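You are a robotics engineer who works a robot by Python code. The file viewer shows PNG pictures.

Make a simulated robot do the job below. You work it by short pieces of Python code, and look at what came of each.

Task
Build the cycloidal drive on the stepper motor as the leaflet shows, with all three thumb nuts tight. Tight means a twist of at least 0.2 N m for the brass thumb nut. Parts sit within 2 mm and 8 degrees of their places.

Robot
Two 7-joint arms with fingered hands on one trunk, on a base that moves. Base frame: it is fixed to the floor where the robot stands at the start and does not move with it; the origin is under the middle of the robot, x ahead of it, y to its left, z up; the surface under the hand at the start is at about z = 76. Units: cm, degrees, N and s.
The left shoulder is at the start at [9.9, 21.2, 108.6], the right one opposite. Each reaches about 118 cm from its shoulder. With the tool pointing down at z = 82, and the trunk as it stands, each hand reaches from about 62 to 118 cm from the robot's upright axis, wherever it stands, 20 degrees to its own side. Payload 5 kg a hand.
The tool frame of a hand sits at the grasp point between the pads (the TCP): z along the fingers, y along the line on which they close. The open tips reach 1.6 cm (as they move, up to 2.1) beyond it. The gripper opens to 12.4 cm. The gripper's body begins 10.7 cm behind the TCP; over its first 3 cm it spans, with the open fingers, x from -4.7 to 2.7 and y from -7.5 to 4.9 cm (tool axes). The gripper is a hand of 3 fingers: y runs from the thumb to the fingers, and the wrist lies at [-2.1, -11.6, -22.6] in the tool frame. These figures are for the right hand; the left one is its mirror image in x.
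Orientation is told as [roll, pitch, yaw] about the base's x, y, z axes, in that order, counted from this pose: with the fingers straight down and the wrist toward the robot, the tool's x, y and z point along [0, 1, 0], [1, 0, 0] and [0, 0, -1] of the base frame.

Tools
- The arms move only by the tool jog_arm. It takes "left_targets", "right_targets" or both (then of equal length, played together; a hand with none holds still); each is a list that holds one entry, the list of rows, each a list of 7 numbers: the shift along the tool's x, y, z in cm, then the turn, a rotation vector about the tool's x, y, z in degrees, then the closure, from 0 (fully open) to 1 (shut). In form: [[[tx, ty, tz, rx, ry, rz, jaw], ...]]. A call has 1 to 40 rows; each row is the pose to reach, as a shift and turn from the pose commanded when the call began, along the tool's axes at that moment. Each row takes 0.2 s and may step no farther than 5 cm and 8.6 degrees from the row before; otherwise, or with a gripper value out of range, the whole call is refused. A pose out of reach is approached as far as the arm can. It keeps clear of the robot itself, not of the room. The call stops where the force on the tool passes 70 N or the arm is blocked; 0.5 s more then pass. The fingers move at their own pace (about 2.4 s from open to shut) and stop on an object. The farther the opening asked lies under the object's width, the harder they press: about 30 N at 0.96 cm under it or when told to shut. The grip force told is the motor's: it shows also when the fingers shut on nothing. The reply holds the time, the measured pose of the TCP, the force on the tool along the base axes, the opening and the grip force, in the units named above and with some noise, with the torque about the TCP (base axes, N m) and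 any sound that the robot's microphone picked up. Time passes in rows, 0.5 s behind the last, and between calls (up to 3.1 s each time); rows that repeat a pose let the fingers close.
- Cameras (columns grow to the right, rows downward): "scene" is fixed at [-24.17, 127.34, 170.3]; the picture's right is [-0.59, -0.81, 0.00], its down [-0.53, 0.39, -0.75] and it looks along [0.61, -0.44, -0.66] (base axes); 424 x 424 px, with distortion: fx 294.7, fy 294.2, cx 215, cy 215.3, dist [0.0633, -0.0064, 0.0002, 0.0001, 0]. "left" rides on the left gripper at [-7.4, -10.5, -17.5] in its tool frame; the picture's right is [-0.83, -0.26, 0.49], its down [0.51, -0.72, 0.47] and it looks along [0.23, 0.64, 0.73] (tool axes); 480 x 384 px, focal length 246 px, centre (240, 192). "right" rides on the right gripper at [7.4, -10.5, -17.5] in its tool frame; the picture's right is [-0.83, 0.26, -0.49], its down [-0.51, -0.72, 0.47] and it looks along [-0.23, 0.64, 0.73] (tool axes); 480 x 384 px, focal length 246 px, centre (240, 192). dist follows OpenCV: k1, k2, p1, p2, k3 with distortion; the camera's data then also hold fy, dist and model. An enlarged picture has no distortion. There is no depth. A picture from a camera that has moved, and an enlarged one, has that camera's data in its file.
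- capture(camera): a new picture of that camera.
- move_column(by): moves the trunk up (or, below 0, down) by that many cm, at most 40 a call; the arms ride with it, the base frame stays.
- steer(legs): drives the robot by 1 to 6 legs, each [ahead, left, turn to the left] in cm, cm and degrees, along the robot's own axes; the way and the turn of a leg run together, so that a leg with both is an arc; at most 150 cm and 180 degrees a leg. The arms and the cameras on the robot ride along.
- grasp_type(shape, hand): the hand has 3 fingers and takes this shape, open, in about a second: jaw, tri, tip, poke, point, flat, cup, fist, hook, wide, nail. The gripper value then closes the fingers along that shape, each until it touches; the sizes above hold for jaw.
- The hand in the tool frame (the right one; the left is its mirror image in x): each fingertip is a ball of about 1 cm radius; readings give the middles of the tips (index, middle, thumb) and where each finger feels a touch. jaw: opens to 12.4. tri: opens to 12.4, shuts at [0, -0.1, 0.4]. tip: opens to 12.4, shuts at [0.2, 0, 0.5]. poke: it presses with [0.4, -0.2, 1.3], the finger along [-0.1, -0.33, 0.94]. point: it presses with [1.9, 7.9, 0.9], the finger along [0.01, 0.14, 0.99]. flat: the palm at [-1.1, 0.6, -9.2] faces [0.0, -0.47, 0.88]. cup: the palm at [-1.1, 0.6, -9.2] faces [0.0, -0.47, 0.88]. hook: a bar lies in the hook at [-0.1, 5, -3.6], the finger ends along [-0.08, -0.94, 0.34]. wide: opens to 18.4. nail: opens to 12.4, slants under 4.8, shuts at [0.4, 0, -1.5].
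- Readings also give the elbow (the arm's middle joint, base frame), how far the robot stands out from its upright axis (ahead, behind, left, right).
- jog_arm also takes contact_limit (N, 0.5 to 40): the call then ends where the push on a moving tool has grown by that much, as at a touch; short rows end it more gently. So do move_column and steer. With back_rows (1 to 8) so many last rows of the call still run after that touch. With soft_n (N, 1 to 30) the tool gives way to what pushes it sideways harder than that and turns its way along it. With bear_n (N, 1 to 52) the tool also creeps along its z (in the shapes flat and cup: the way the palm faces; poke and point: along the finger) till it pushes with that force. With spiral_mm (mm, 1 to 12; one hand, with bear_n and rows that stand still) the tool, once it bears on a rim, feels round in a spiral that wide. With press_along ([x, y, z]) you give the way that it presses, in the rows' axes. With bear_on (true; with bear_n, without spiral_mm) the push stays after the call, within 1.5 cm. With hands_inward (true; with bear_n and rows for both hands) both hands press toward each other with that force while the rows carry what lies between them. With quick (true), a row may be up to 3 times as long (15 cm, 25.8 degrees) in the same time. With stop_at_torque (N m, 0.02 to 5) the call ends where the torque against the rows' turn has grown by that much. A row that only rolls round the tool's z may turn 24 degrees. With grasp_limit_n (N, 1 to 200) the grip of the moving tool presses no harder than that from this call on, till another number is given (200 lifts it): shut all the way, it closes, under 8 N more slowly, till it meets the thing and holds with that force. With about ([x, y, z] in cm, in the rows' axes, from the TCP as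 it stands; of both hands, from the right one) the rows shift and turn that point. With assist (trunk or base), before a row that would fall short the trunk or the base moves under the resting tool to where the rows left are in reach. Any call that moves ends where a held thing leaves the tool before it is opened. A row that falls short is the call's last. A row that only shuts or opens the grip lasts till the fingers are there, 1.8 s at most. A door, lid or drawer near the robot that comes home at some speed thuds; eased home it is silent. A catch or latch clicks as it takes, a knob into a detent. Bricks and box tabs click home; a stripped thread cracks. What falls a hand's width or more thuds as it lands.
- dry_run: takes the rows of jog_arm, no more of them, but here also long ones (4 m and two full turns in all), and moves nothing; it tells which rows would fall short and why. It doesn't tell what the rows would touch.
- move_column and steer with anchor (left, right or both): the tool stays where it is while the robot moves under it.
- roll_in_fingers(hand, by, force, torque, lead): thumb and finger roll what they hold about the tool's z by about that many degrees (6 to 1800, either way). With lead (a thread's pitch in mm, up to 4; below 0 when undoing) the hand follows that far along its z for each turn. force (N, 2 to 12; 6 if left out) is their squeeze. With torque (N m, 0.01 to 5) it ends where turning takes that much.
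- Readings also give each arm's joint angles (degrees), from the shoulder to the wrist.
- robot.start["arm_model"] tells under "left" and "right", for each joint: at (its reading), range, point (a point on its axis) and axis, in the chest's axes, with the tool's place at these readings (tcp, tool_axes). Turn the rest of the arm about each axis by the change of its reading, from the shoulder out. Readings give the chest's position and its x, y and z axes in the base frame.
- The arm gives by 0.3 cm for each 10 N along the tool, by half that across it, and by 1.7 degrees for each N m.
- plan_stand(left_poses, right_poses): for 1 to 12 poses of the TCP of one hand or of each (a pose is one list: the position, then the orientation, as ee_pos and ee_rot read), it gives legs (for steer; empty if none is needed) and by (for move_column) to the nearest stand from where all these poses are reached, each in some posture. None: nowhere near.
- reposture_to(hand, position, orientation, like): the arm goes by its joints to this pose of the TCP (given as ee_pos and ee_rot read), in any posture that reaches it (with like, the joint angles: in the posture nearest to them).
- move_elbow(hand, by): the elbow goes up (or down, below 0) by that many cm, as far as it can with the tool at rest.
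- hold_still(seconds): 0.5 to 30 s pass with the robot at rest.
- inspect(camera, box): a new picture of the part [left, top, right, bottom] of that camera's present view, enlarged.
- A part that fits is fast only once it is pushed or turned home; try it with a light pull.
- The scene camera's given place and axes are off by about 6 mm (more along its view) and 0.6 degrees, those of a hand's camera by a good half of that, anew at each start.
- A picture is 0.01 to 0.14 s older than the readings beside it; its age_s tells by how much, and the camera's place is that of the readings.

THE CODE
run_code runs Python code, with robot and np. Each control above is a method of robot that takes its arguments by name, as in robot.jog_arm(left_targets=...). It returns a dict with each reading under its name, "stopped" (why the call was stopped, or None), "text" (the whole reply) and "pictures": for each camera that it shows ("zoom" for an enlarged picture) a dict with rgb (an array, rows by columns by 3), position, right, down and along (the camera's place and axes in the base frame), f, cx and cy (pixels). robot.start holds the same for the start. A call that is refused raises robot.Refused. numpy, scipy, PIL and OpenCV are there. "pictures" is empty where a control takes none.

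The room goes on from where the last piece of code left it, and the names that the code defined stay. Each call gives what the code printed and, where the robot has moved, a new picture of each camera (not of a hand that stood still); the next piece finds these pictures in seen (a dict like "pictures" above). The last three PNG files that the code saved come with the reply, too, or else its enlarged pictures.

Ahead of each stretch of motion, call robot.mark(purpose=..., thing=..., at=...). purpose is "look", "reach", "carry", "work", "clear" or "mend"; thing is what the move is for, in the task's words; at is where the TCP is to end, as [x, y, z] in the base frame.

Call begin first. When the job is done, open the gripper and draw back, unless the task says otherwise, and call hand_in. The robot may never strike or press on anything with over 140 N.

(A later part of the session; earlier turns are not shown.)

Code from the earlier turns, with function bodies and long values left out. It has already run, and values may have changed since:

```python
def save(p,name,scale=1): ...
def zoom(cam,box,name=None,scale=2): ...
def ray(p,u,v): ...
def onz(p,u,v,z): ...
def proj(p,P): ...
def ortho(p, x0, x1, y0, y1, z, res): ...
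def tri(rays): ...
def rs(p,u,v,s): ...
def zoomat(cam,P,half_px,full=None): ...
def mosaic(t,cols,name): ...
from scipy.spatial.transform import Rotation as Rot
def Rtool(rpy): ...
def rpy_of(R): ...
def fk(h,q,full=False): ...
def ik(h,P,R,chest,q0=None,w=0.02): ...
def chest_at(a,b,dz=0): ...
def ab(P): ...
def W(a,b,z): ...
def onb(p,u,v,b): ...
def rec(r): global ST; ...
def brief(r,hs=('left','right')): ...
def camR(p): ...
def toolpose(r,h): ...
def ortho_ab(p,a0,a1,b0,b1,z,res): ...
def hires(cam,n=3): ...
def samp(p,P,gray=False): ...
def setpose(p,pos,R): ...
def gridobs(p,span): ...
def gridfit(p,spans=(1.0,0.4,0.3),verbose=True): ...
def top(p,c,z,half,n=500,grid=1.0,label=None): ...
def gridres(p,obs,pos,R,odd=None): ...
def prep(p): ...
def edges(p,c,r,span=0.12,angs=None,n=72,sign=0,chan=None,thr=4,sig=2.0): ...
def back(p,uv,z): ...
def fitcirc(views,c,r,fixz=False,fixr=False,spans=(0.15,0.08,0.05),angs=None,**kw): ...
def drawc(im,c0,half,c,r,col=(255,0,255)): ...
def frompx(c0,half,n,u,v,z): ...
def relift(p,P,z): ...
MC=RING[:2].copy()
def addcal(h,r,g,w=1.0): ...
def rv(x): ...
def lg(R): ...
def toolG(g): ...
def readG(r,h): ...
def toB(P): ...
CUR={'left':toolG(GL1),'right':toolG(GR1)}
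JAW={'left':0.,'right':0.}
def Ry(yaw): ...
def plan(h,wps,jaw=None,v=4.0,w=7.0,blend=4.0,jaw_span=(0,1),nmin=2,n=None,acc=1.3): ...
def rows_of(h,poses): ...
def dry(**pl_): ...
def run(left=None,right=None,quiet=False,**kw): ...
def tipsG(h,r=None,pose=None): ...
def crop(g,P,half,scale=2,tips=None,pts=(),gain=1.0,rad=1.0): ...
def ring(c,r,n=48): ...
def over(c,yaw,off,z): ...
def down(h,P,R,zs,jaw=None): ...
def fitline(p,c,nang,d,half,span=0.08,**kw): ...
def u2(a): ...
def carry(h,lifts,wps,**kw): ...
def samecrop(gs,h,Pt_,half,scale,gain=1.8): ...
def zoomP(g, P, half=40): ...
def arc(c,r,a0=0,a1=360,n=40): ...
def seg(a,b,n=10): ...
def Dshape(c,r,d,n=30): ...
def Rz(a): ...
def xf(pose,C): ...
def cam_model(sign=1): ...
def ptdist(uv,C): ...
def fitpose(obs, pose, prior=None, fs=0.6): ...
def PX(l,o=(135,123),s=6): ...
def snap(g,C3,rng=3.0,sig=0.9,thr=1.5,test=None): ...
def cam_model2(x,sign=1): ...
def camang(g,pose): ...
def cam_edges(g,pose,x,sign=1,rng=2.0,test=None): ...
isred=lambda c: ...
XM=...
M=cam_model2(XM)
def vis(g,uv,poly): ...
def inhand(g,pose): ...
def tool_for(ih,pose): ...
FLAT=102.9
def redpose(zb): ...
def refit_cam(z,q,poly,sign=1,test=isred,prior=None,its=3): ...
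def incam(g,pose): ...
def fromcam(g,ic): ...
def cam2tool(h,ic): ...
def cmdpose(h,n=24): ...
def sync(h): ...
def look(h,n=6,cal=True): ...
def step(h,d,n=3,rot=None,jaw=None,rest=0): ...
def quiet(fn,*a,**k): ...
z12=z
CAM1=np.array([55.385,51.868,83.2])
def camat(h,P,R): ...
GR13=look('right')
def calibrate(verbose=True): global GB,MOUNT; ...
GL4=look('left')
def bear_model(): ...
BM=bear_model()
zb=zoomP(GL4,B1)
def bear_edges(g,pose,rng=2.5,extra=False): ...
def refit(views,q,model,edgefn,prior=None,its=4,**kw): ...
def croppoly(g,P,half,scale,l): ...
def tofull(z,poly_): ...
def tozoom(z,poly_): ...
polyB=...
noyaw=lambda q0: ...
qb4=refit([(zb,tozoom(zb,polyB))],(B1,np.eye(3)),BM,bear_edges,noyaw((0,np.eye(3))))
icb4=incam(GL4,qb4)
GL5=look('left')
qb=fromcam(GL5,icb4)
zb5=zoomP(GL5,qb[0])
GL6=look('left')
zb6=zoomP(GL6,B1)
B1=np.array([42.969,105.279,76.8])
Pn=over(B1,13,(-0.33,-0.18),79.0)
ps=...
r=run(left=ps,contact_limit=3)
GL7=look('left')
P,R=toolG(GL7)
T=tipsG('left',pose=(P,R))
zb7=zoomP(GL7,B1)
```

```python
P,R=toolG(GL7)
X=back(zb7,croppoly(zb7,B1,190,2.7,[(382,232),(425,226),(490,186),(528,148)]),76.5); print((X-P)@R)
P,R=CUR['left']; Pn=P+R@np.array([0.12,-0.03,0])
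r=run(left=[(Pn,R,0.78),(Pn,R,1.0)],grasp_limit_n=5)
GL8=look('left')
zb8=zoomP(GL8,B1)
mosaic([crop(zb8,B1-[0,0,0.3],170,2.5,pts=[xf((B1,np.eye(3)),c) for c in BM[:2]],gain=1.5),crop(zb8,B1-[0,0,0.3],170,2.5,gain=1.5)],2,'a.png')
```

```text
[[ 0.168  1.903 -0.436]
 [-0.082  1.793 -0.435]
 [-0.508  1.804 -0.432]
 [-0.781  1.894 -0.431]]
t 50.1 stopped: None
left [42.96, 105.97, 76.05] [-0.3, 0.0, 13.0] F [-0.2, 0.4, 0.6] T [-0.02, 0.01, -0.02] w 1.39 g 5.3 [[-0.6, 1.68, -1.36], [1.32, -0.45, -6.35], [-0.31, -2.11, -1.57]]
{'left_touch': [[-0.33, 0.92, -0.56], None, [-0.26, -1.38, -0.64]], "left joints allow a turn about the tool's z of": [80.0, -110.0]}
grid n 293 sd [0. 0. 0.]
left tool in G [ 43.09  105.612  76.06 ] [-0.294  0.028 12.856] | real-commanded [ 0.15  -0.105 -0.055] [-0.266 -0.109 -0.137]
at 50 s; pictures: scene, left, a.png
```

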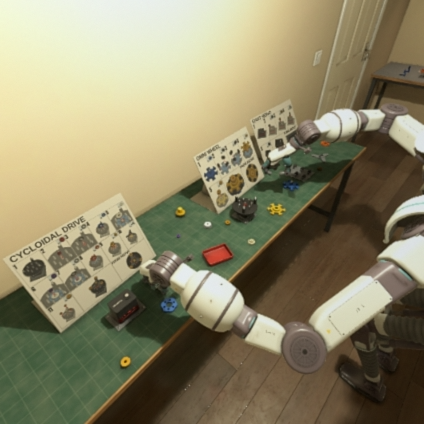

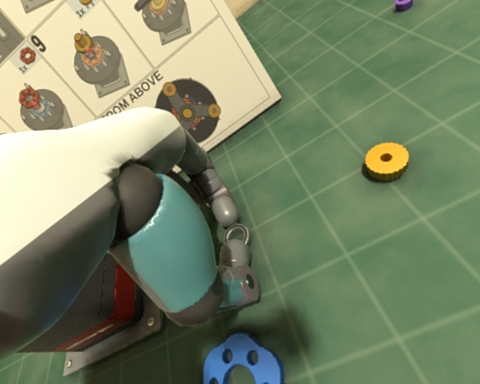

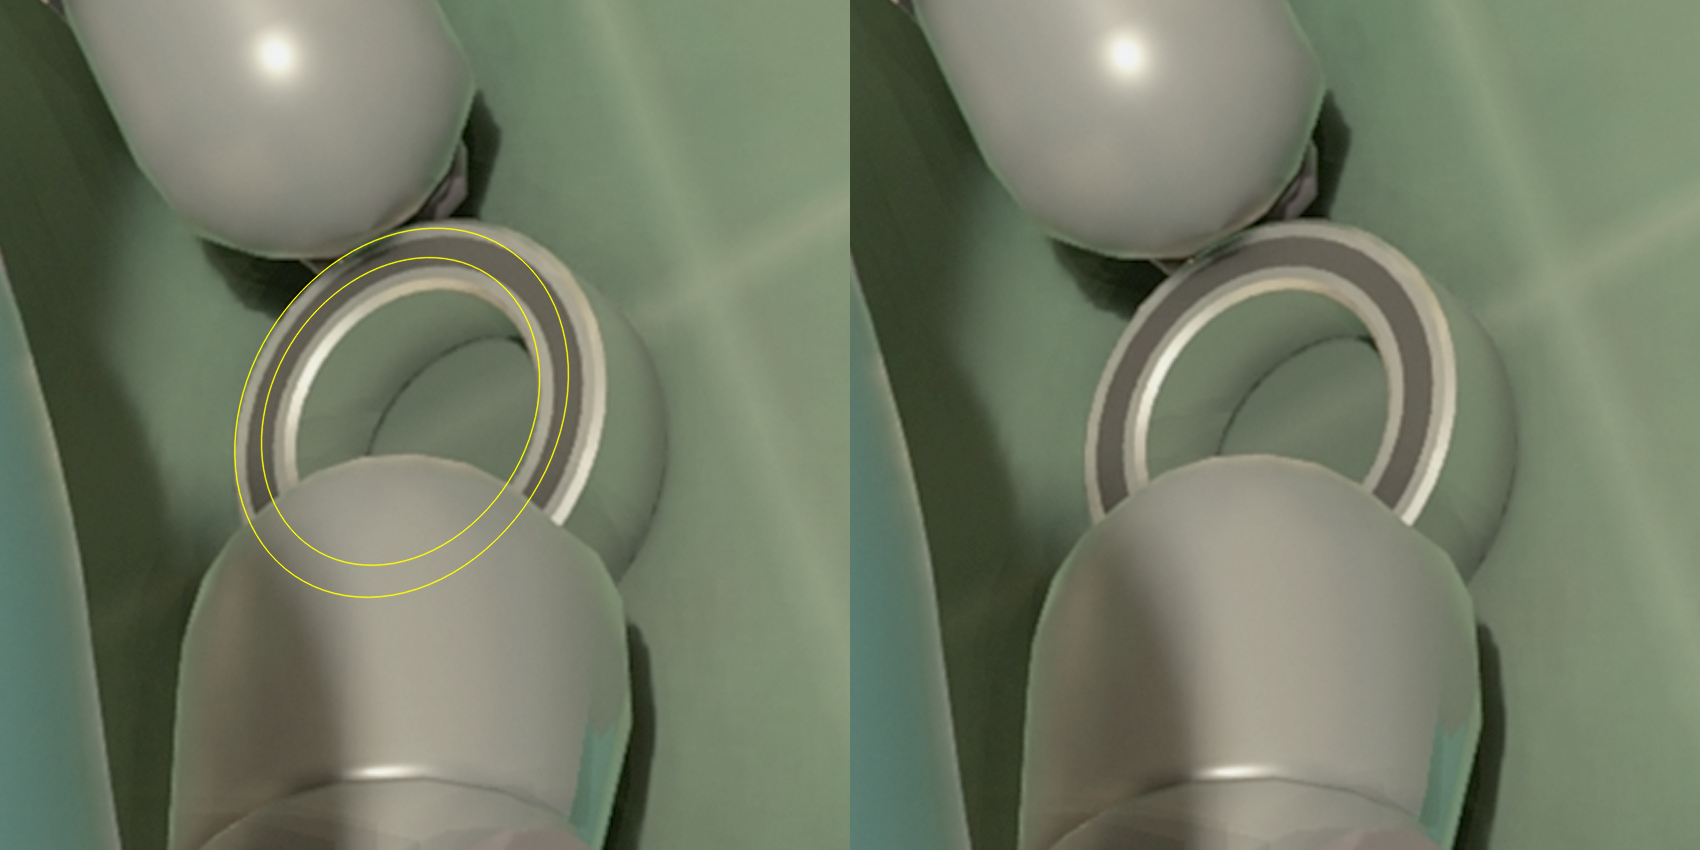

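```python
polyB=tofull(zb8,croppoly(zb8,B1-[0,0,0.3],170,2.5,[(220,500),(280,480),(330,450),(410,440),(490,458),(550,500),(680,500),(680,200),(450,222),(400,238),(330,275),(220,300)]))
qb8=refit([(zb8,tozoom(zb8,polyB))],(B1+[0,-0.06,0],np.eye(3)),BM,bear_edges,lambda q:np.r_[lg(q[1])[2]*10,(q[0][2]-76.8)*100],rng=3.5)
ICB=incam(GL8,qb8); print(cam2tool('left',ICB)[0])
def flatpose(c,zb,yaw=0,h=0.8): return np.array([c[0],c[1],zb+h]),Rz(yaw)
Pt,Rt=tool_for(cam2tool('left',ICB),flatpose(CAM1,84.8,35-12.86)); print(Pt,rpy_of(Rt))
P,R=CUR['left']
ps=carry('left',[0.4,1.1,2.0],[(P+[1,-4,10],16),([Pt[0]-0.3,Pt[1]+7,89.3],32),([Pt[0],Pt[1],89.0],Rt),(Pt,Rt)],blend=[5,3,2],v=3.8)
ps+=[ps[-1]]
print(np.array([p for p,_,_ in ps])[-9:]); dry(left=ps)
robot.mark(purpose='carry',thing='first bearing',at=toB(Pt-[0,0,1.7]))
r=run(left=ps)
GL9=look('left'); GR14=look('right')
qb=fromcam(GL9,ICB); zl=zoomP(GL9,qb[0]); zr=zoomP(GR14,qb[0],half=50)
mosaic([crop(zl,qb[0]-[0,0,0.3],170,2.5,pts=[xf(qb,c) for c in BM[:2]],gain=1.5),crop(zr,qb[0]-[0,0,0.3],170,2.5,pts=[xf(qb,c) for c in BM[:2]],gain=1.5)],2,'a.png')
save(crop(GR14,qb[0]+[0,0,0.5],380,1.5,gain=1.6),'b.png')
```

```text
115 pts pose [ 42.894 105.204  76.8  ] rpy [ 0.4 -0.   0.5] axis [-0.    -0.006  1.   ] sd px 0.10 +- [0.002 0.001 0.002] [0.1 0.1 1.3]
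[-0.358 -0.282 -0.738]
[55.419 52.315 84.857] [-0.637  0.112 34.456]
[[52.666 68.617 88.601]
 [53.587 65.125 88.864]
 [54.503 61.631 89.123]
 [55.119 58.068 89.218]
 [55.327 54.456 89.092]
 [55.418 52.331 87.335]
 [55.419 52.315 85.477]
 [55.419 52.315 84.857]
 [55.419 52.315 84.857]]
dry {'left': 24} ['every row is in reach', 'left fingertips at the last pose, as now bent (base frame): [[57.1, 53.1, 86.2], [54.2, 53.5, 91.2], [53.8, 51.2, 86.4]]']
t 55.1 stopped: None
left [55.29, 52.66, 84.79] [-0.6, 0.1, 34.4] F [0.0, -0.1, 0.5] T [-0.03, 0.02, -0.03] w 1.38 g 5.2 [[-0.61, 1.49, -1.44], [1.29, -0.41, -6.91], [-0.31, -2.11, -1.57]]
{'left_touch': [[-0.27, 0.89, -0.64], None, [-0.25, -1.4, -0.57]], "left joints allow a turn about the tool's z of": [240.0, -90.0]}
grid n 223 sd [0.001 0.001 0.001]
left tool in G [55.41  52.243 84.879] [-0.462  0.079 34.251] | real-commanded [-0.019 -0.111  0.078] [ 0.146  0.078 -0.236]
grid n 389 sd [0.001 0.001 0.001]
right tool in G [58.889 29.837 88.757] [ 0.168  0.181 45.   ] | real-commanded [0.08  0.007 0.012] [ 0.014  0.01  -0.036]
at 55 s; pictures: scene, left, a.png, b.png
```

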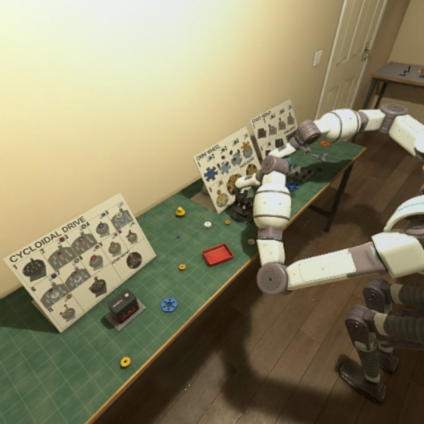

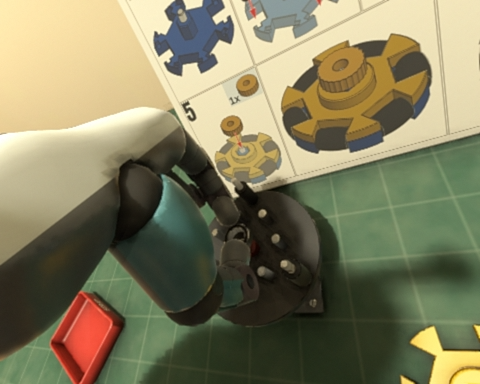

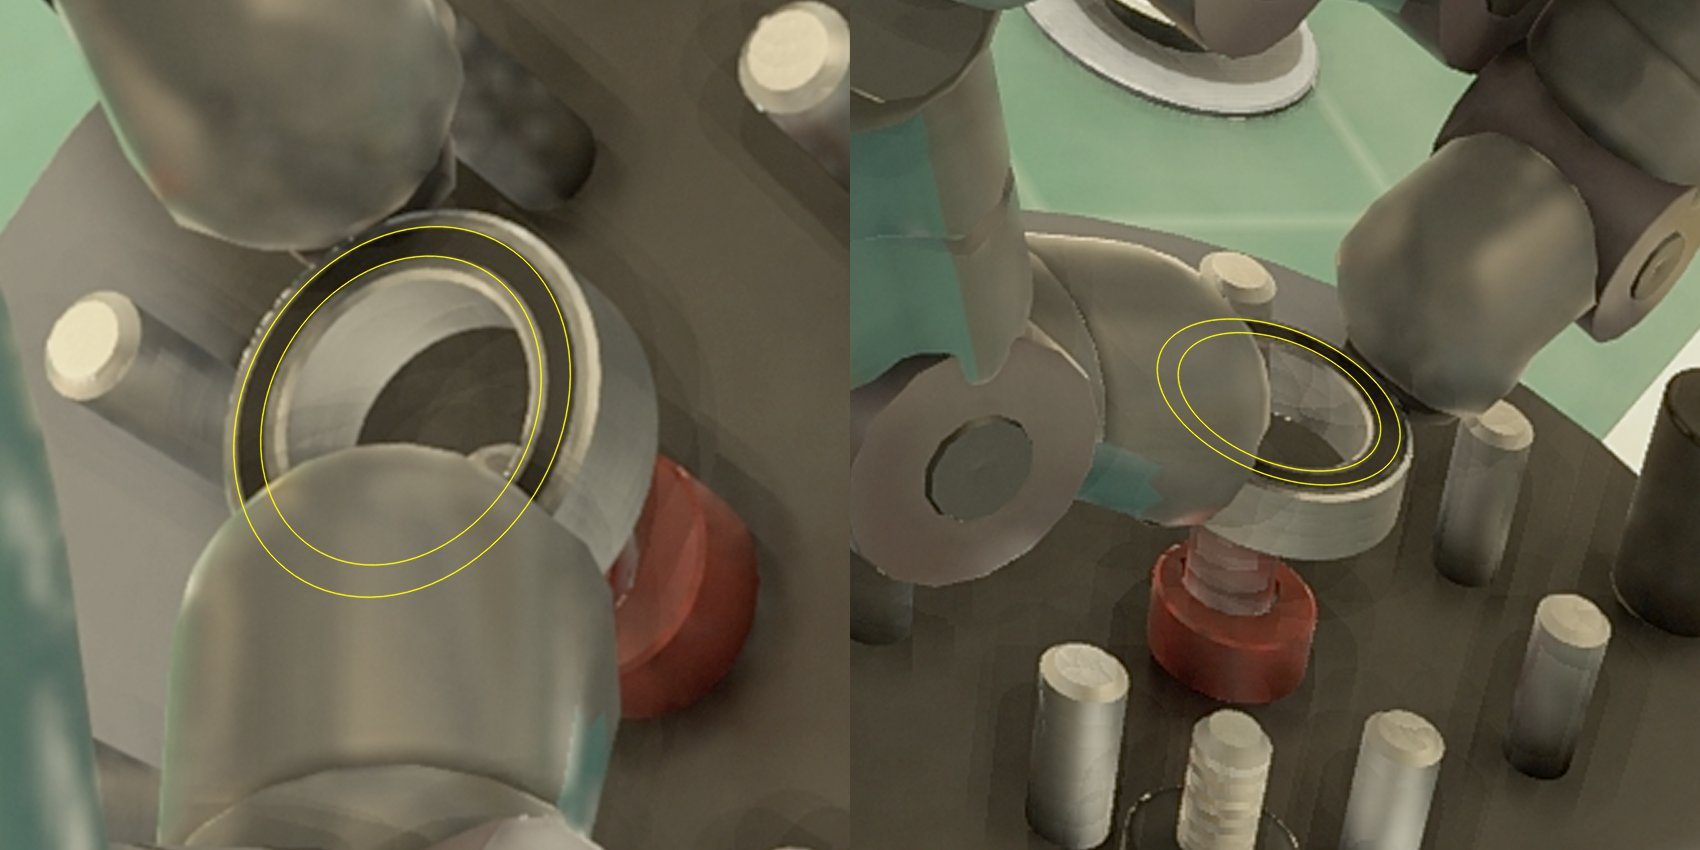

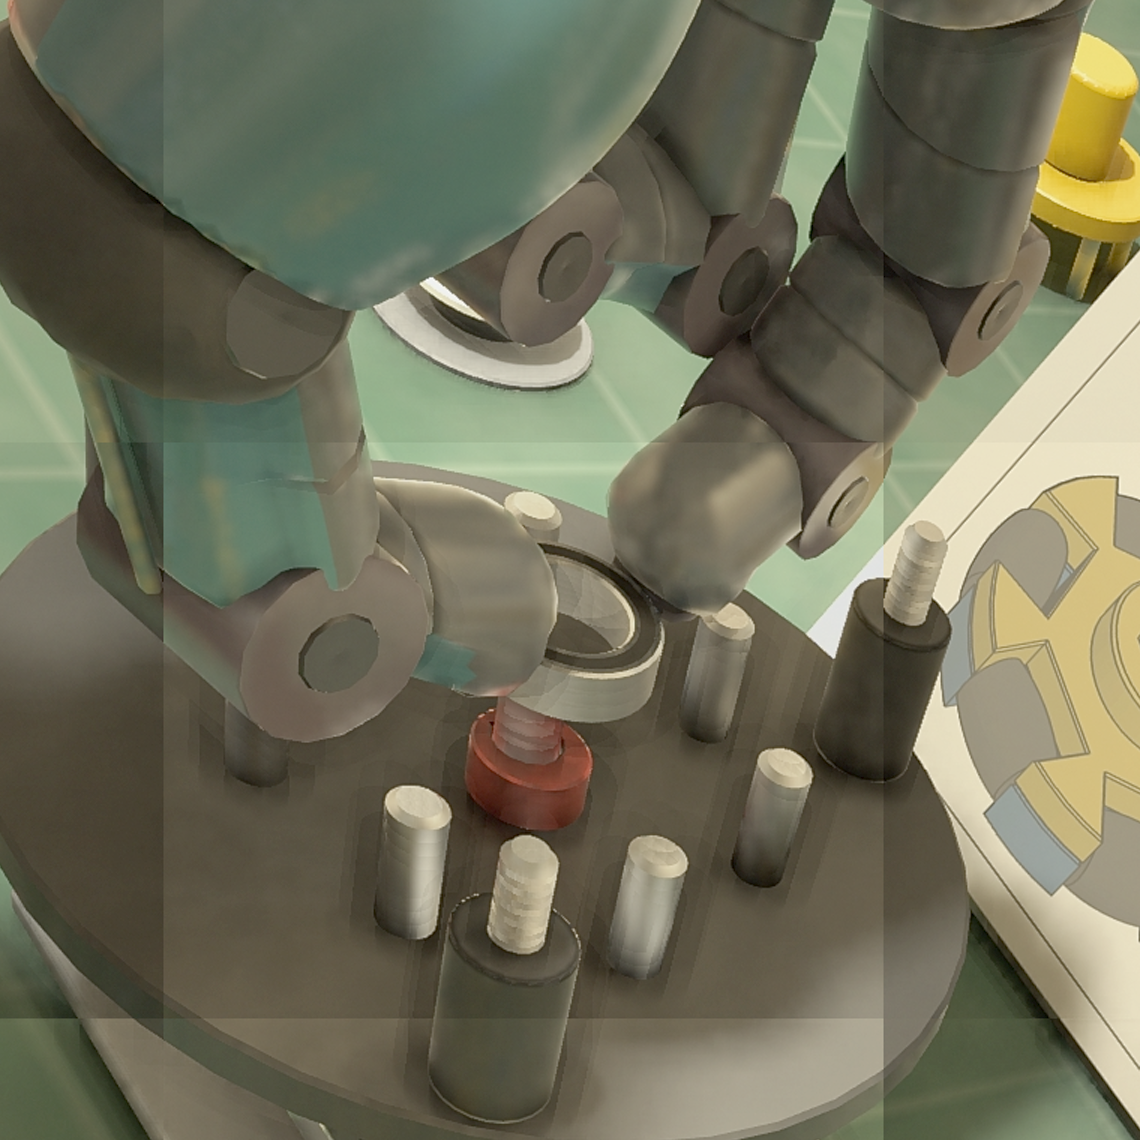

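```python
PL,RL=toolG(GL9)
def onplane(g,uv,P,R,x):
    out=[]
    for u,v in uv:
        o,d=ray(g,u,v); o=R.T@(o-P); d=R.T@d; out.append(o+d*(x-o[0])/d[0])
    return np.array(out)
cp=lambda l:croppoly(GR14,qb[0]+[0,0,0.5],380,1.5,l)
print('thumb IP face',onplane(GR14,cp([(338,653),(305,742),(242,680),(430,620),(385,550),(400,690)]),PL,RL,-1.55))
print('thumb far edge',onplane(GR14,cp([(80,545),(95,572)]),PL,RL,0.95))
print('index DIP',onplane(GR14,cp([(850,503),(810,556),(888,450)]),PL,RL,-1.65),'PIP',onplane(GR14,cp([(1000,310),(955,374),(1047,240)]),PL,RL,-1.65))
print('middle PIP',onplane(GR14,cp([(745,285),(705,355),(790,205)]),PL,RL,0.25))
qb=refit([(zl,tozoom(zl,polyB))],fromcam(GL9,ICB),BM,bear_edges,lambda q:np.r_[lg(q[1]@qb[1].T)[2]*10,(incam(GL9,q)[0][2]-ICB[0][2])*10])
print(fromcam(GL9,ICB)[0])
# the red cam's seat from three views
q=(CAM1,Rz(FLAT)); zr13=GR13
for it in range(3):
    obs=[(g,M[k],uv) for g in (z12,GR13) for k,uv in cam_edges(g,q,XM,test=isred) if len(uv) and k in (0,2)]
    q=quiet(fitpose,obs,q,prior=lambda q:np.r_[q[1][:2,2]*200,(np.arctan2(q[1][1,0],q[1][0,0])-np.radians(FLAT))*100])
CAM1=q[0]
```

```text
thumb IP face [[-1.55  -5.118 -2.984]
 [-1.55  -5.477 -1.952]
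 [-1.55  -6.316 -3.148]
 [-1.55  -3.882 -2.912]
 [-1.55  -4.605 -4.079]
 [-1.55  -4.21  -2.098]]
thumb far edge [[ 0.95  -5.762 -2.528]
 [ 0.95  -5.598 -2.132]]
index DIP [[-1.65   3.271 -2.051]
 [-1.65   2.675 -1.425]
 [-1.65   3.817 -2.69 ]] PIP [[-1.65   5.526 -4.284]
 [-1.65   4.896 -3.514]
 [-1.65   6.152 -5.13 ]]
middle PIP [[ 0.25   3.002 -3.828]
 [ 0.25   2.501 -2.99 ]
 [ 0.25   3.548 -4.767]]
115 pts pose [55.459 51.782 85.616] rpy [ 1.  -0.1 21.8] axis [ 0.004 -0.017  1.   ] sd px 0.13 +- [0.006 0.012 0.017] [0.1 0.1 1.3]
[55.454 51.802 85.629]
pose [55.379 51.872 83.2  ] rpy [ -0.2  -0.  102.9] axis [-0.004 -0.001  1.   ] sd px 0.17 +- [0.001 0.001 0.001] [0.1 0.1 0.1]
pose [55.378 51.872 83.201] rpy [ -0.3  -0.1 102.9] axis [-0.004 -0.002  1.   ] sd px 0.16 +- [0.001 0.001 0.001] [0.1 0.1 0.1]
pose [55.379 51.872 83.2  ] rpy [ -0.3  -0.1 102.9] axis [-0.004 -0.002  1.   ] sd px 0.16 +- [0.001 0.001 0.001] [0.1 0.1 0.1]
at 55 s; pictures: none, as the robot has not moved
```

```python
def goto_part(h,g,ic,target,n=4,zs=None,rest=1,**kw):
    # move so that the held part reaches 'target', keeping the present tracking offset
    Pn,Rn=toolG(g); Pt,Rt=tool_for(cam2tool(h,ic),target); d=Pt-Pn; w=lg(Rt@Rn.T); P,R=CUR[h]
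    ps=[]
    for k in range(n):
        t=(k+1)/n; tz=np.sin(t*np.pi/2) if zs is None else zs[k]; tl=min(1,2*t)
        ps.append((P+d*[tl,tl,tz],rv(w*tl)@R,JAW[h]))
    print('shift',d,'turn',np.degrees(w))
    return run(**{h:ps+[ps[-1]]*rest},**kw)
ICB=incam(GL9,(0.5*(qb[0]+fromcam(GL9,ICB)[0]),Rz(21.8)@Rot.from_euler('xyz',[0.6,0,0],degrees=True).as_matrix()))
r=goto_part('left',GL9,ICB,flatpose(CAM1,83.62,21.8),n=5,contact_limit=2.5)
GL10=look('left'); GR15=look('right')
def showbear(gl,gr,ic):
    qb=fromcam(gl,ic); zl=zoomP(gl,qb[0]); zr=zoomP(gr,qb[0])
    print('bearing top',qb[0],'bottom',xf(qb,np.array([0,0,-0.8])),'axis',qb[1][:,2])
    mosaic([crop(zl,qb[0]-[0,0,0.3],170,2.5,pts=[xf(qb,c) for c in BM[:2]],gain=1.5),crop(zr,qb[0]-[0,0,0.3],170,2.5,pts=[xf(qb,c) for c in BM[:2]+BM[4:5]],gain=1.5)],2,'a.png')
showbear(GL10,GR15,ICB); print(CAM1)
```

```text
shift [-0.075  0.073 -1.207] turn [-0.557 -0.223  0.   ]
t 56.8 stopped: None
left [55.35, 52.65, 83.76] [-1.0, 0.3, 34.5] F [-0.6, 0.3, 0.0] T [0.02, 0.01, 0.01] w 1.38 g 5.1 [[-0.61, 1.49, -1.44], [1.29, -0.41, -6.91], [-0.31, -2.11, -1.57]]
{'left_touch': [[-0.29, 0.96, -0.59], None, [-0.19, -1.39, -0.63]], "left joints allow a turn about the tool's z of": [240.0, -90.0]}
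grid n 203 sd [0.002 0.001 0.001]
left tool in G [55.36  52.297 83.682] [-1.123  0.342 34.24 ] | real-commanded [ 0.007 -0.129  0.104] [ 0.013  0.159 -0.251]
grid n 395 sd [0.001 0.    0.   ]
right tool in G [58.889 29.848 88.758] [ 0.172  0.185 44.992] | real-commanded [0.085 0.016 0.024] [-0.007  0.06  -0.014]
bearing top [55.391 51.84  84.423] bottom [55.391 51.838 83.623] axis [0.001 0.003 1.   ]
[55.379 51.872 83.2  ]
at 57 s; pictures: scene, left, a.png
```

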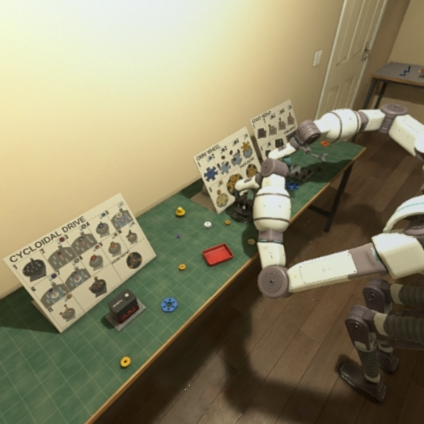

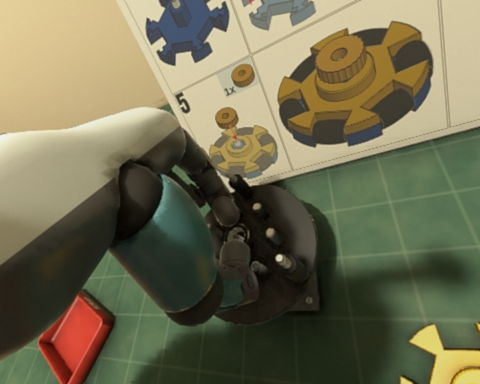

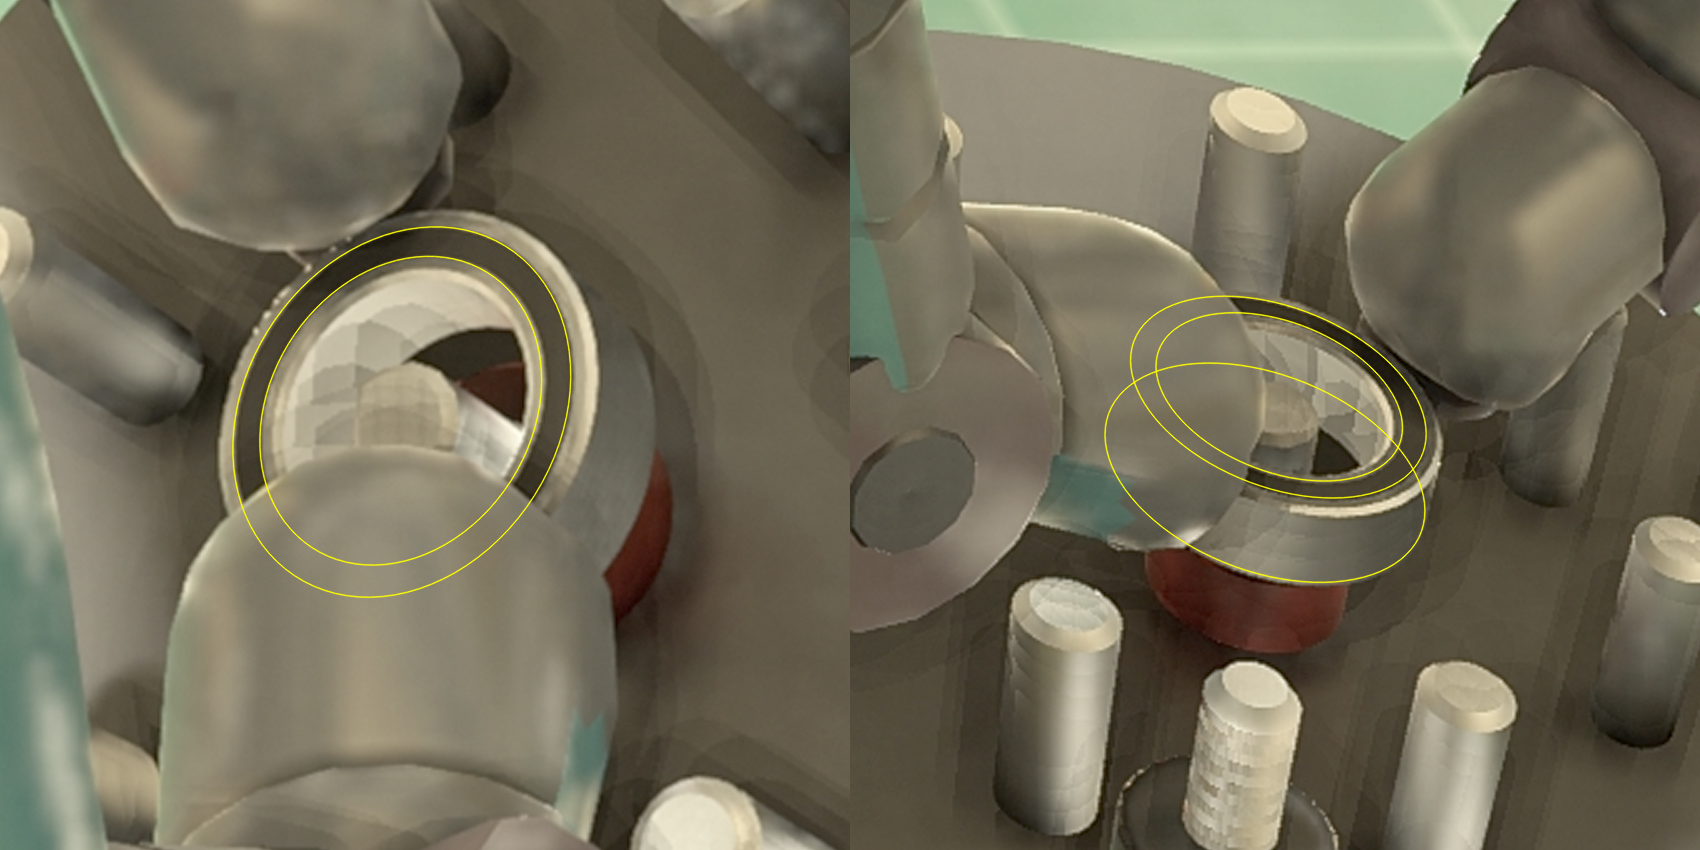

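```python
r=goto_part('left',GL10,ICB,flatpose(CAM1,83.1,21.8),n=6,zs=[0.2,0.38,0.54,0.7,0.85,1],rest=0,contact_limit=2)
GL11=look('left'); GR16=look('right',cal=False)
showbear(GL11,GR16,ICB); print(CAM1)
```

```text
shift [-0.012  0.034 -0.521] turn [ 0.149 -0.065  0.009]
t 58.0 stopped: stopped in row 3 (left hand): the force on the tool changed by as much as was asked; the commanded pose now lies on the row's line, as far along as the tool got
left [55.31, 52.69, 83.74] [-1.2, 0.3, 34.4] F [-0.4, 0.2, 0.6] T [0.02, -0.05, 0.0] w 1.38 g 5.0 [[-0.61, 1.49, -1.44], [1.29, -0.41, -6.91], [-0.31, -2.11, -1.57]]
{'left_touch': [[-0.29, 1.13, -0.53], None, [-0.24, -1.42, -0.61]], "left joints allow a turn about the tool's z of": [240.0, -90.0], 'stopped in row 3 (left hand)': "the force on the tool changed by as much as was asked; the commanded pose now lies on the row's line, as far along as the tool got"}
grid n 201 sd [0.002 0.001 0.001]
left tool in G [55.332 52.349 83.662] [-1.133  0.344 34.249] | real-commanded [-0.028 -0.104  0.097] [-0.117  0.212 -0.199]
grid n 398 sd [0.001 0.    0.001]
right tool in G [58.878 29.851 88.764] [ 0.172  0.186 44.994] | real-commanded [0.069 0.026 0.02 ] [-0.025  0.028 -0.014]
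bearing top [55.364 51.883 84.397] bottom [55.363 51.881 83.597] axis [0.001 0.003 1.   ]
[55.379 51.872 83.2  ]
at 58 s; pictures: scene, a.png
```

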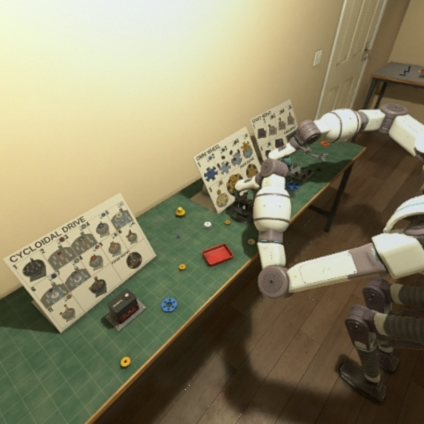

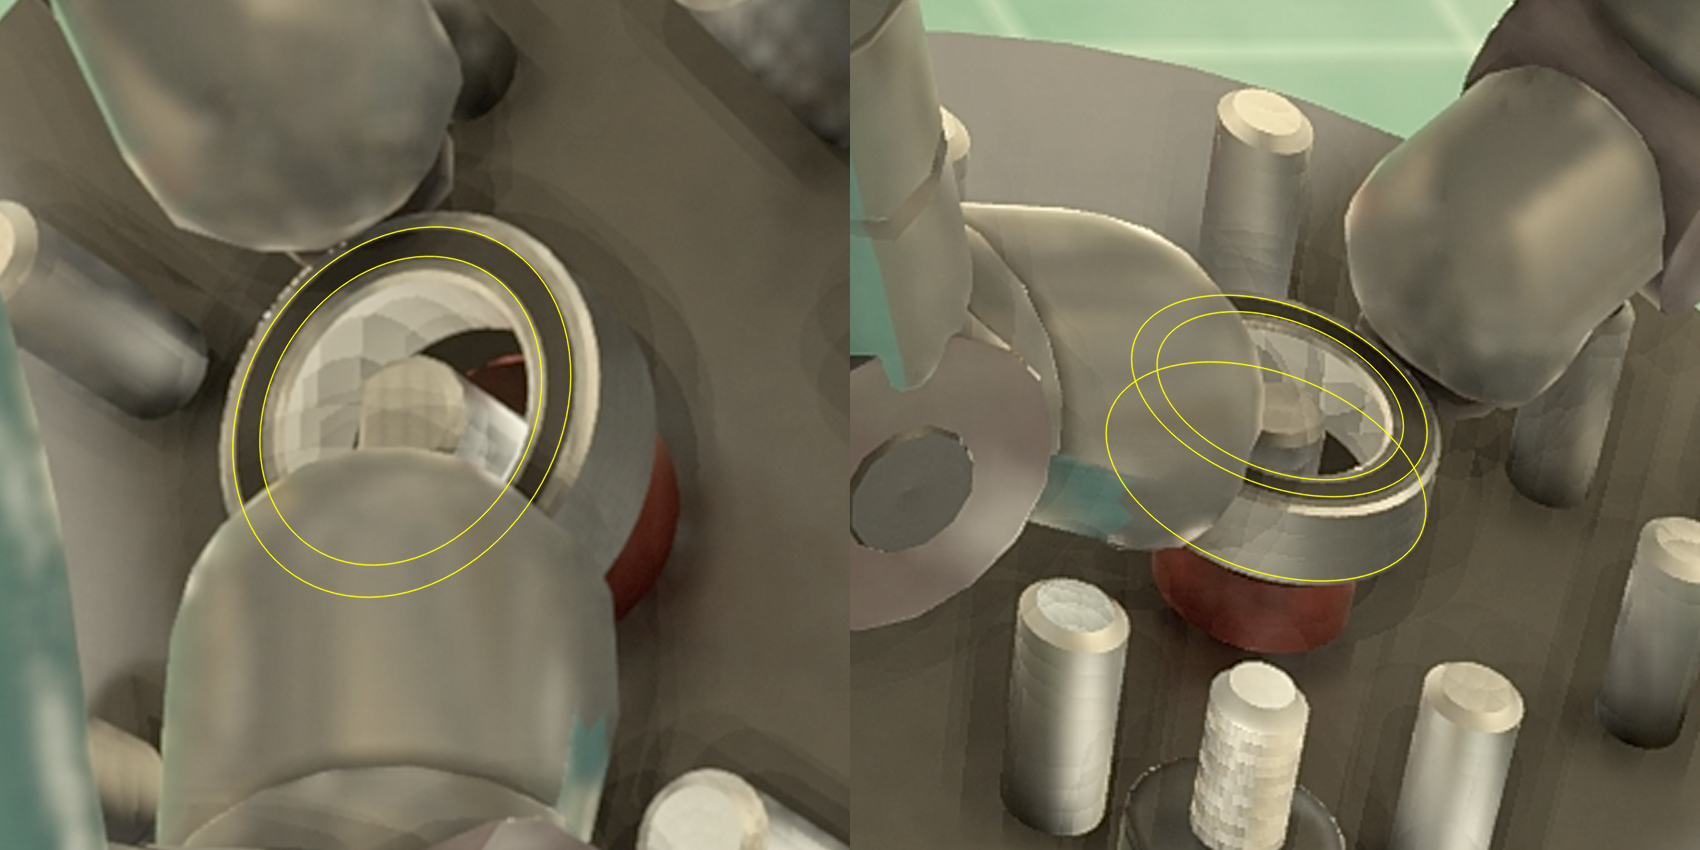

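```python
P,R=CUR['left']
robot.mark(purpose='clear',thing='first bearing',at=toB(P+[0,0,1.2]))
ps=[(P,R,0.85),(P,R,0.85),(P+[0,0,0.3],R,0.85),(P+[0,0,0.8],R,0.85),(P+[0,0,1.2],R,0.85)]
r=run(left=ps)
GL12=look('left'); GR17=look('right',cal=False)
showbear(GL12,GR17,incam(GL12,flatpose(CAM1,82.4)))
```

```text
t 59.8 stopped: None
left [55.36, 52.88, 84.73] [-1.3, 0.4, 34.4] F [0.3, -0.3, -0.3] T [-0.02, 0.01, 0.0] w 1.94 g 0.1 [[-0.46, 2.01, -1.43], [1.26, -0.5, -5.88], [-0.31, -2.11, -1.57]]
{"left joints allow a turn about the tool's z of": [240.0, -90.0]}
grid n 215 sd [0.002 0.001 0.001]
left tool in G [55.361 52.468 84.74 ] [-1.155  0.38  34.25 ] | real-commanded [-0.015  0.007 -0.01 ] [-0.119  0.208 -0.231]
grid n 390 sd [0.001 0.001 0.001]
right tool in G [58.892 29.854 88.763] [ 0.169  0.181 44.996] | real-commanded [0.078 0.026 0.013] [-0.004  0.008 -0.038]
bearing top [55.379 51.872 83.2  ] bottom [55.379 51.872 82.4  ] axis [0. 0. 1.]
at 60 s; pictures: scene, left, a.png
```

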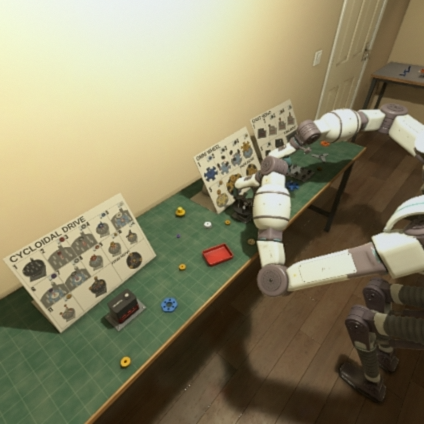

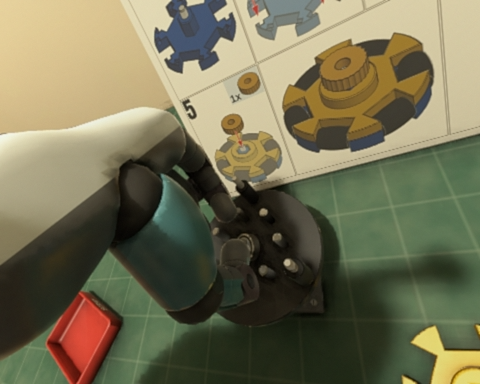

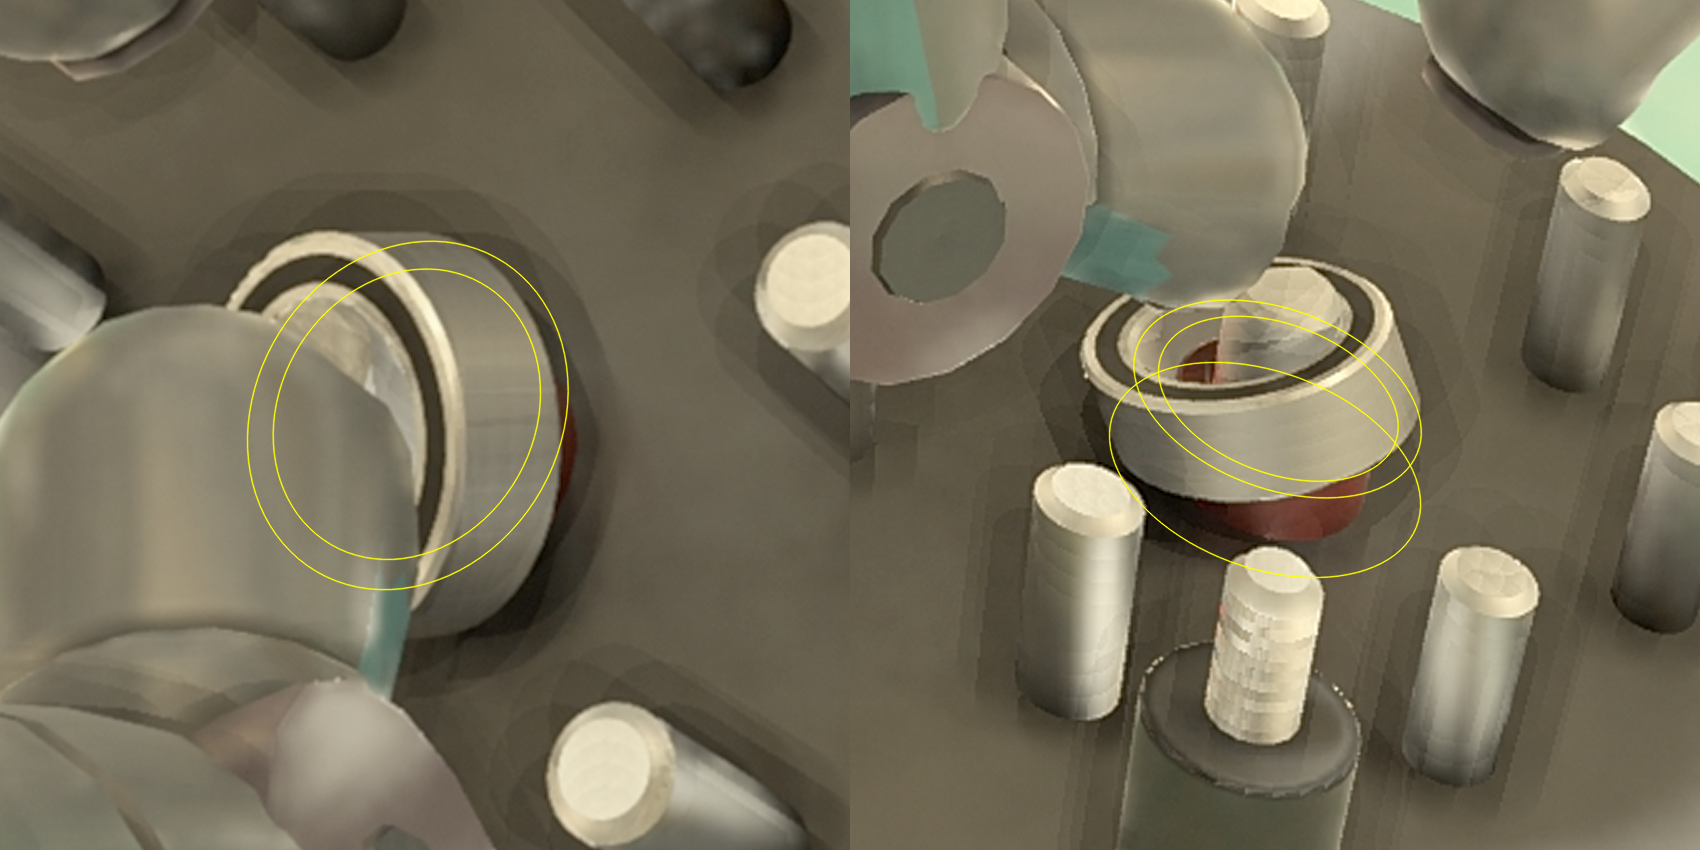

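```python
q0=flatpose(CAM1,82.4); zl=zoomP(GL12,q0[0]); zr=zoomP(GR17,q0[0])
cl=lambda l:croppoly(zl,q0[0]-[0,0,0.3],170,2.5,l); cr=lambda l:croppoly(zr,q0[0]-[0,0,0.3],170,2.5,np.array(l)-[850,0])
obs=[(zl,BM[0],cl([(240,305),(280,267),(325,253),(375,275),(420,340),(442,430),(438,500),(420,555)])),
     (zr,BM[0],cr([(1130,305),(1097,340),(1110,378),(1180,399),(1260,392),(1340,358),(1376,312),(1350,277),(1290,265)])),
     (zr,BM[4],cr([(1140,475),(1200,498),(1260,501),(1340,483),(1400,445)]))]
q=fitpose(obs,(np.array([55.0,52.0,83.8]),rv([0,-0.5,0])),lambda q:np.array([q[1][1,0]*5]))
qc=refit([(zl,cl([(230,300),(275,310),(400,400),(425,520),(425,600),(600,600),(600,200),(230,200)])),(zr,cr([(1080,300),(1160,310),(1240,310),(1290,255),(1420,255),(1420,420),(1080,420)]))],q,BM,bear_edges,lambda q:np.array([q[1][1,0]*5]))
ax=qc[1][:,2]; print('tilt',np.degrees(np.arccos(ax[2])),'low side towards',np.degrees(np.arctan2(ax[1],ax[0])))
d=np.r_[ax[:2]/np.linalg.norm(ax[:2]),0]; e=d*ax[2]-np.array([0,0,1])*np.hypot(*ax[:2])
for nm,rr,zz in [('low outer top',1.14,0),('low outer bottom',1.14,-.8),('low inner bottom',.755,-.8),('high inner bottom',-.755,-.8),('high inner top',-.755,0),('high outer top',-1.14,0),('high outer bottom',-1.14,-.8)]:
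    X=qc[0]+e*rr+ax*zz; print(nm,'along',((X-CAM1)@d).round(2),'side',np.cross(d,X-CAM1)[2].round(2),'z',X[2].round(2))
print('shaft along',(np.r_[MC,0]-CAM1)@d,np.cross(d,np.r_[MC,0]-CAM1)[2])
mosaic([crop(z_,q0[0]-[0,0,0.3],170,2.5,pts=[xf(qc,c) for c in BM[:2]+BM[4:5]],gain=1.5) for z_ in (zl,zr)],2,'a.png')
```

```text
pose [55.072 52.124 83.61 ] rpy [-19.  -22.7  -0.2] axis [-0.363  0.327  0.872] sd px 0.47 +- [0.006 0.013 0.016] [2.1 0.9 4.3]
215 pts pose [55.06  52.107 83.642] rpy [-18.2 -21.    1.6] axis [-0.349  0.303  0.887] sd px 0.16 +- [0.001 0.002 0.002] [0.4 0.4 1.1]
tilt 27.534933771856796 low side towards 139.03713956952862
low outer top along 1.41 side 0.03 z 83.11
low outer bottom along 1.04 side 0.03 z 82.41
low inner bottom along 0.69 side 0.03 z 82.58
high inner bottom along -0.64 side 0.03 z 83.28
high inner top along -0.28 side 0.03 z 83.99
high outer top along -0.62 side 0.03 z 84.17
high outer bottom along -0.99 side 0.03 z 83.46
shaft along 0.12012089409444564 -0.07924240667879182
at 60 s; pictures: a.png
```

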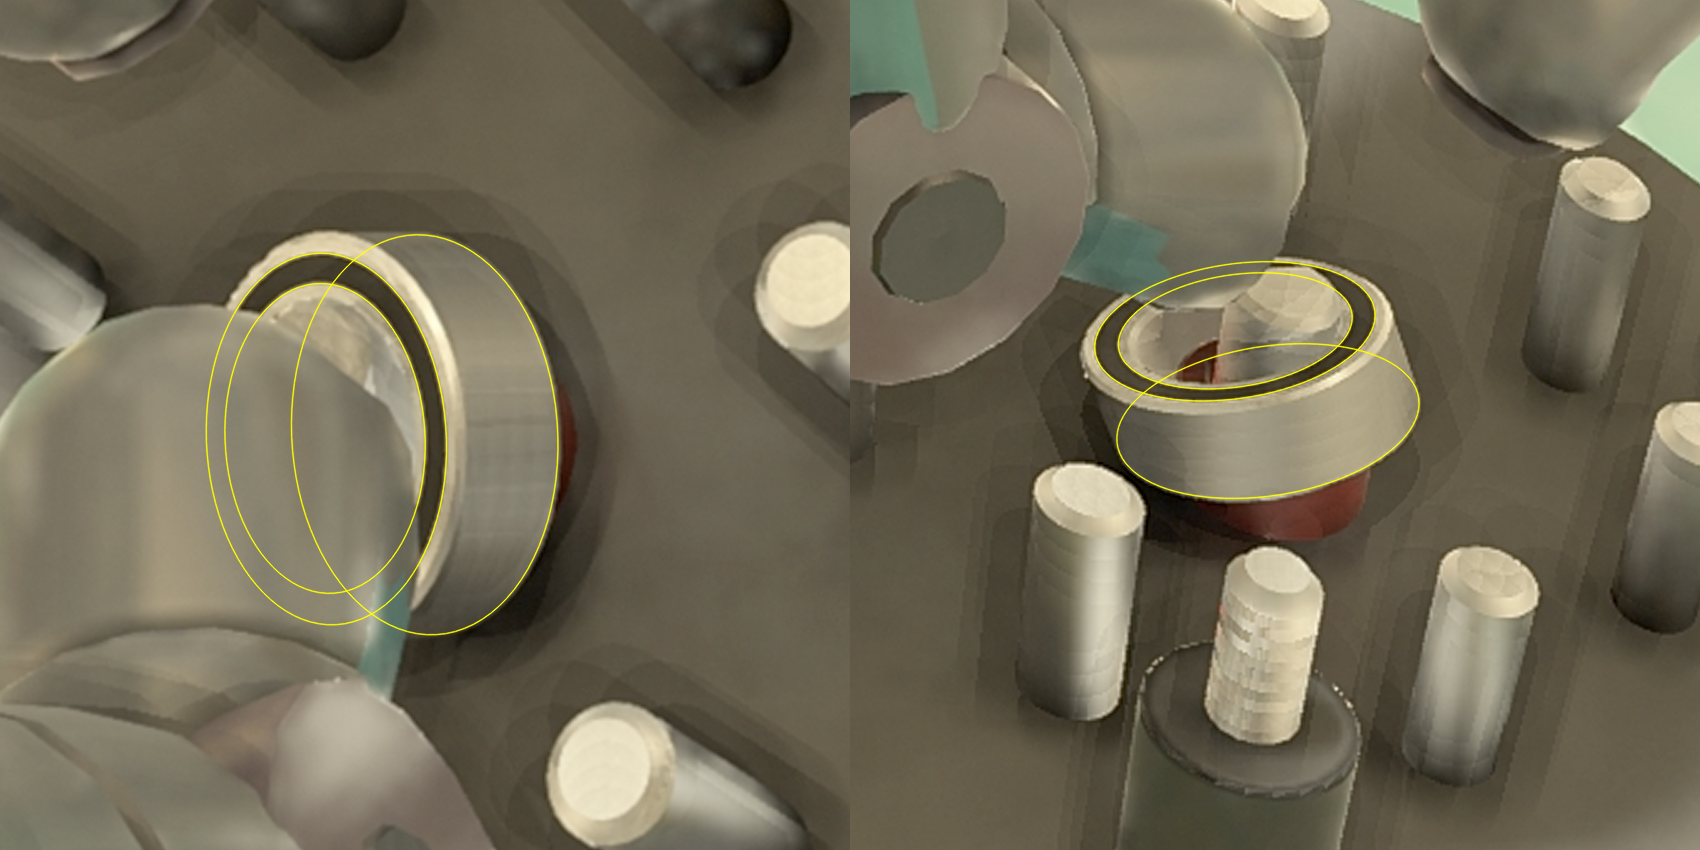

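```python
DLOW=u2(139); HIGH=CAM1+DLOW*(-0.62)+np.cross([0,0,1],DLOW)*0.03; HIGH[2]=84.17
Rn=Ry(46)@rv([0,np.radians(-7),0]); print('nail +x corner dz',(Rn@[0.47,0,0])[2])
if (Rn@[0.47,0,0])[2]>0: Rn=Ry(46)@rv([0,np.radians(7),0])
nail_t=np.array([-0.06,4.3,1.68])
aim=HIGH-DLOW*0.28+[0,0,0.9]
Pn=aim-Rn@nail_t; print(Pn,rpy_of(Rn))
P,R=CUR['left']
robot.mark(purpose='mend',thing='first bearing',at=toB(Pn-[0,0,1.1]))
ps=plan('left',[([P[0],P[1],89.3],R),([Pn[0],Pn[1],89.6],Rn),(Pn,Rn)],jaw=0.52,jaw_span=(0.2,0.6),v=1.6,w=3,blend=[2,1.2])
print(np.array([np.r_[p,j] for p,_,j in ps]))
r=run(left=ps,contact_limit=4)
GL13=look('left'); GR18=look('right',cal=False)
T=tipsG('left',pose=toolG(GL13)); print(T)
zl=zoomP(GL13,HIGH+[0,0,0.6]); zr=zoomP(GR18,HIGH+[0,0,0.6])
mosaic([crop(z_,HIGH+[0,0,0.6],170,2.5,T[[0]],pts=[xf(qc,c) for c in BM[:1]],gain=1.5,rad=0.95) for z_ in (zl,zr)],2,'a.png')
```

```text
nail +x corner dz -0.05727859140041931
[52.861 48.349 86.73 ] [-7.  0. 46.]
[[55.376 52.46  85.304  0.85 ]
 [55.376 52.46  86.651  0.85 ]
 [55.333 52.39  88.231  0.767]
 [54.894 51.672 89.335  0.685]
 [54.315 50.726 89.427  0.603]
 [53.736 49.779 89.496  0.52 ]
 [53.157 48.833 89.554  0.52 ]
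 [52.861 48.349 88.315  0.52 ]
 [52.861 48.349 87.126  0.52 ]
 [52.861 48.349 86.73   0.52 ]]
t 64.7 stopped: None
left [52.77, 48.69, 86.58] [-6.9, -0.1, 45.9] F [0.2, 0.4, -0.4] T [-0.04, 0.01, 0.02] w 5.94 g 0.1 [[-0.06, 3.88, -0.58], [1.3, -0.35, -5.69], [-0.1, -4.1, -0.81]]
{"left joints allow a turn about the tool's z of": [260.0, -70.0]}
grid n 278 sd [0.001 0.001 0.001]
left tool in G [52.769 48.355 86.642] [-6.864 -0.105 45.806] | real-commanded [-0.072  0.046 -0.04 ] [ 0.132  0.048 -0.184]
grid n 377 sd [0.001 0.    0.001]
right tool in G [58.888 29.868 88.782] [ 0.161  0.176 45.   ] | real-commanded [0.081 0.04  0.029] [ 0.019  0.01  -0.025]
[[55.466 51.143 87.232]
 [51.106 49.471 92.135]
 [49.912 45.413 87.451]]
at 65 s; pictures: scene, left, a.png
```

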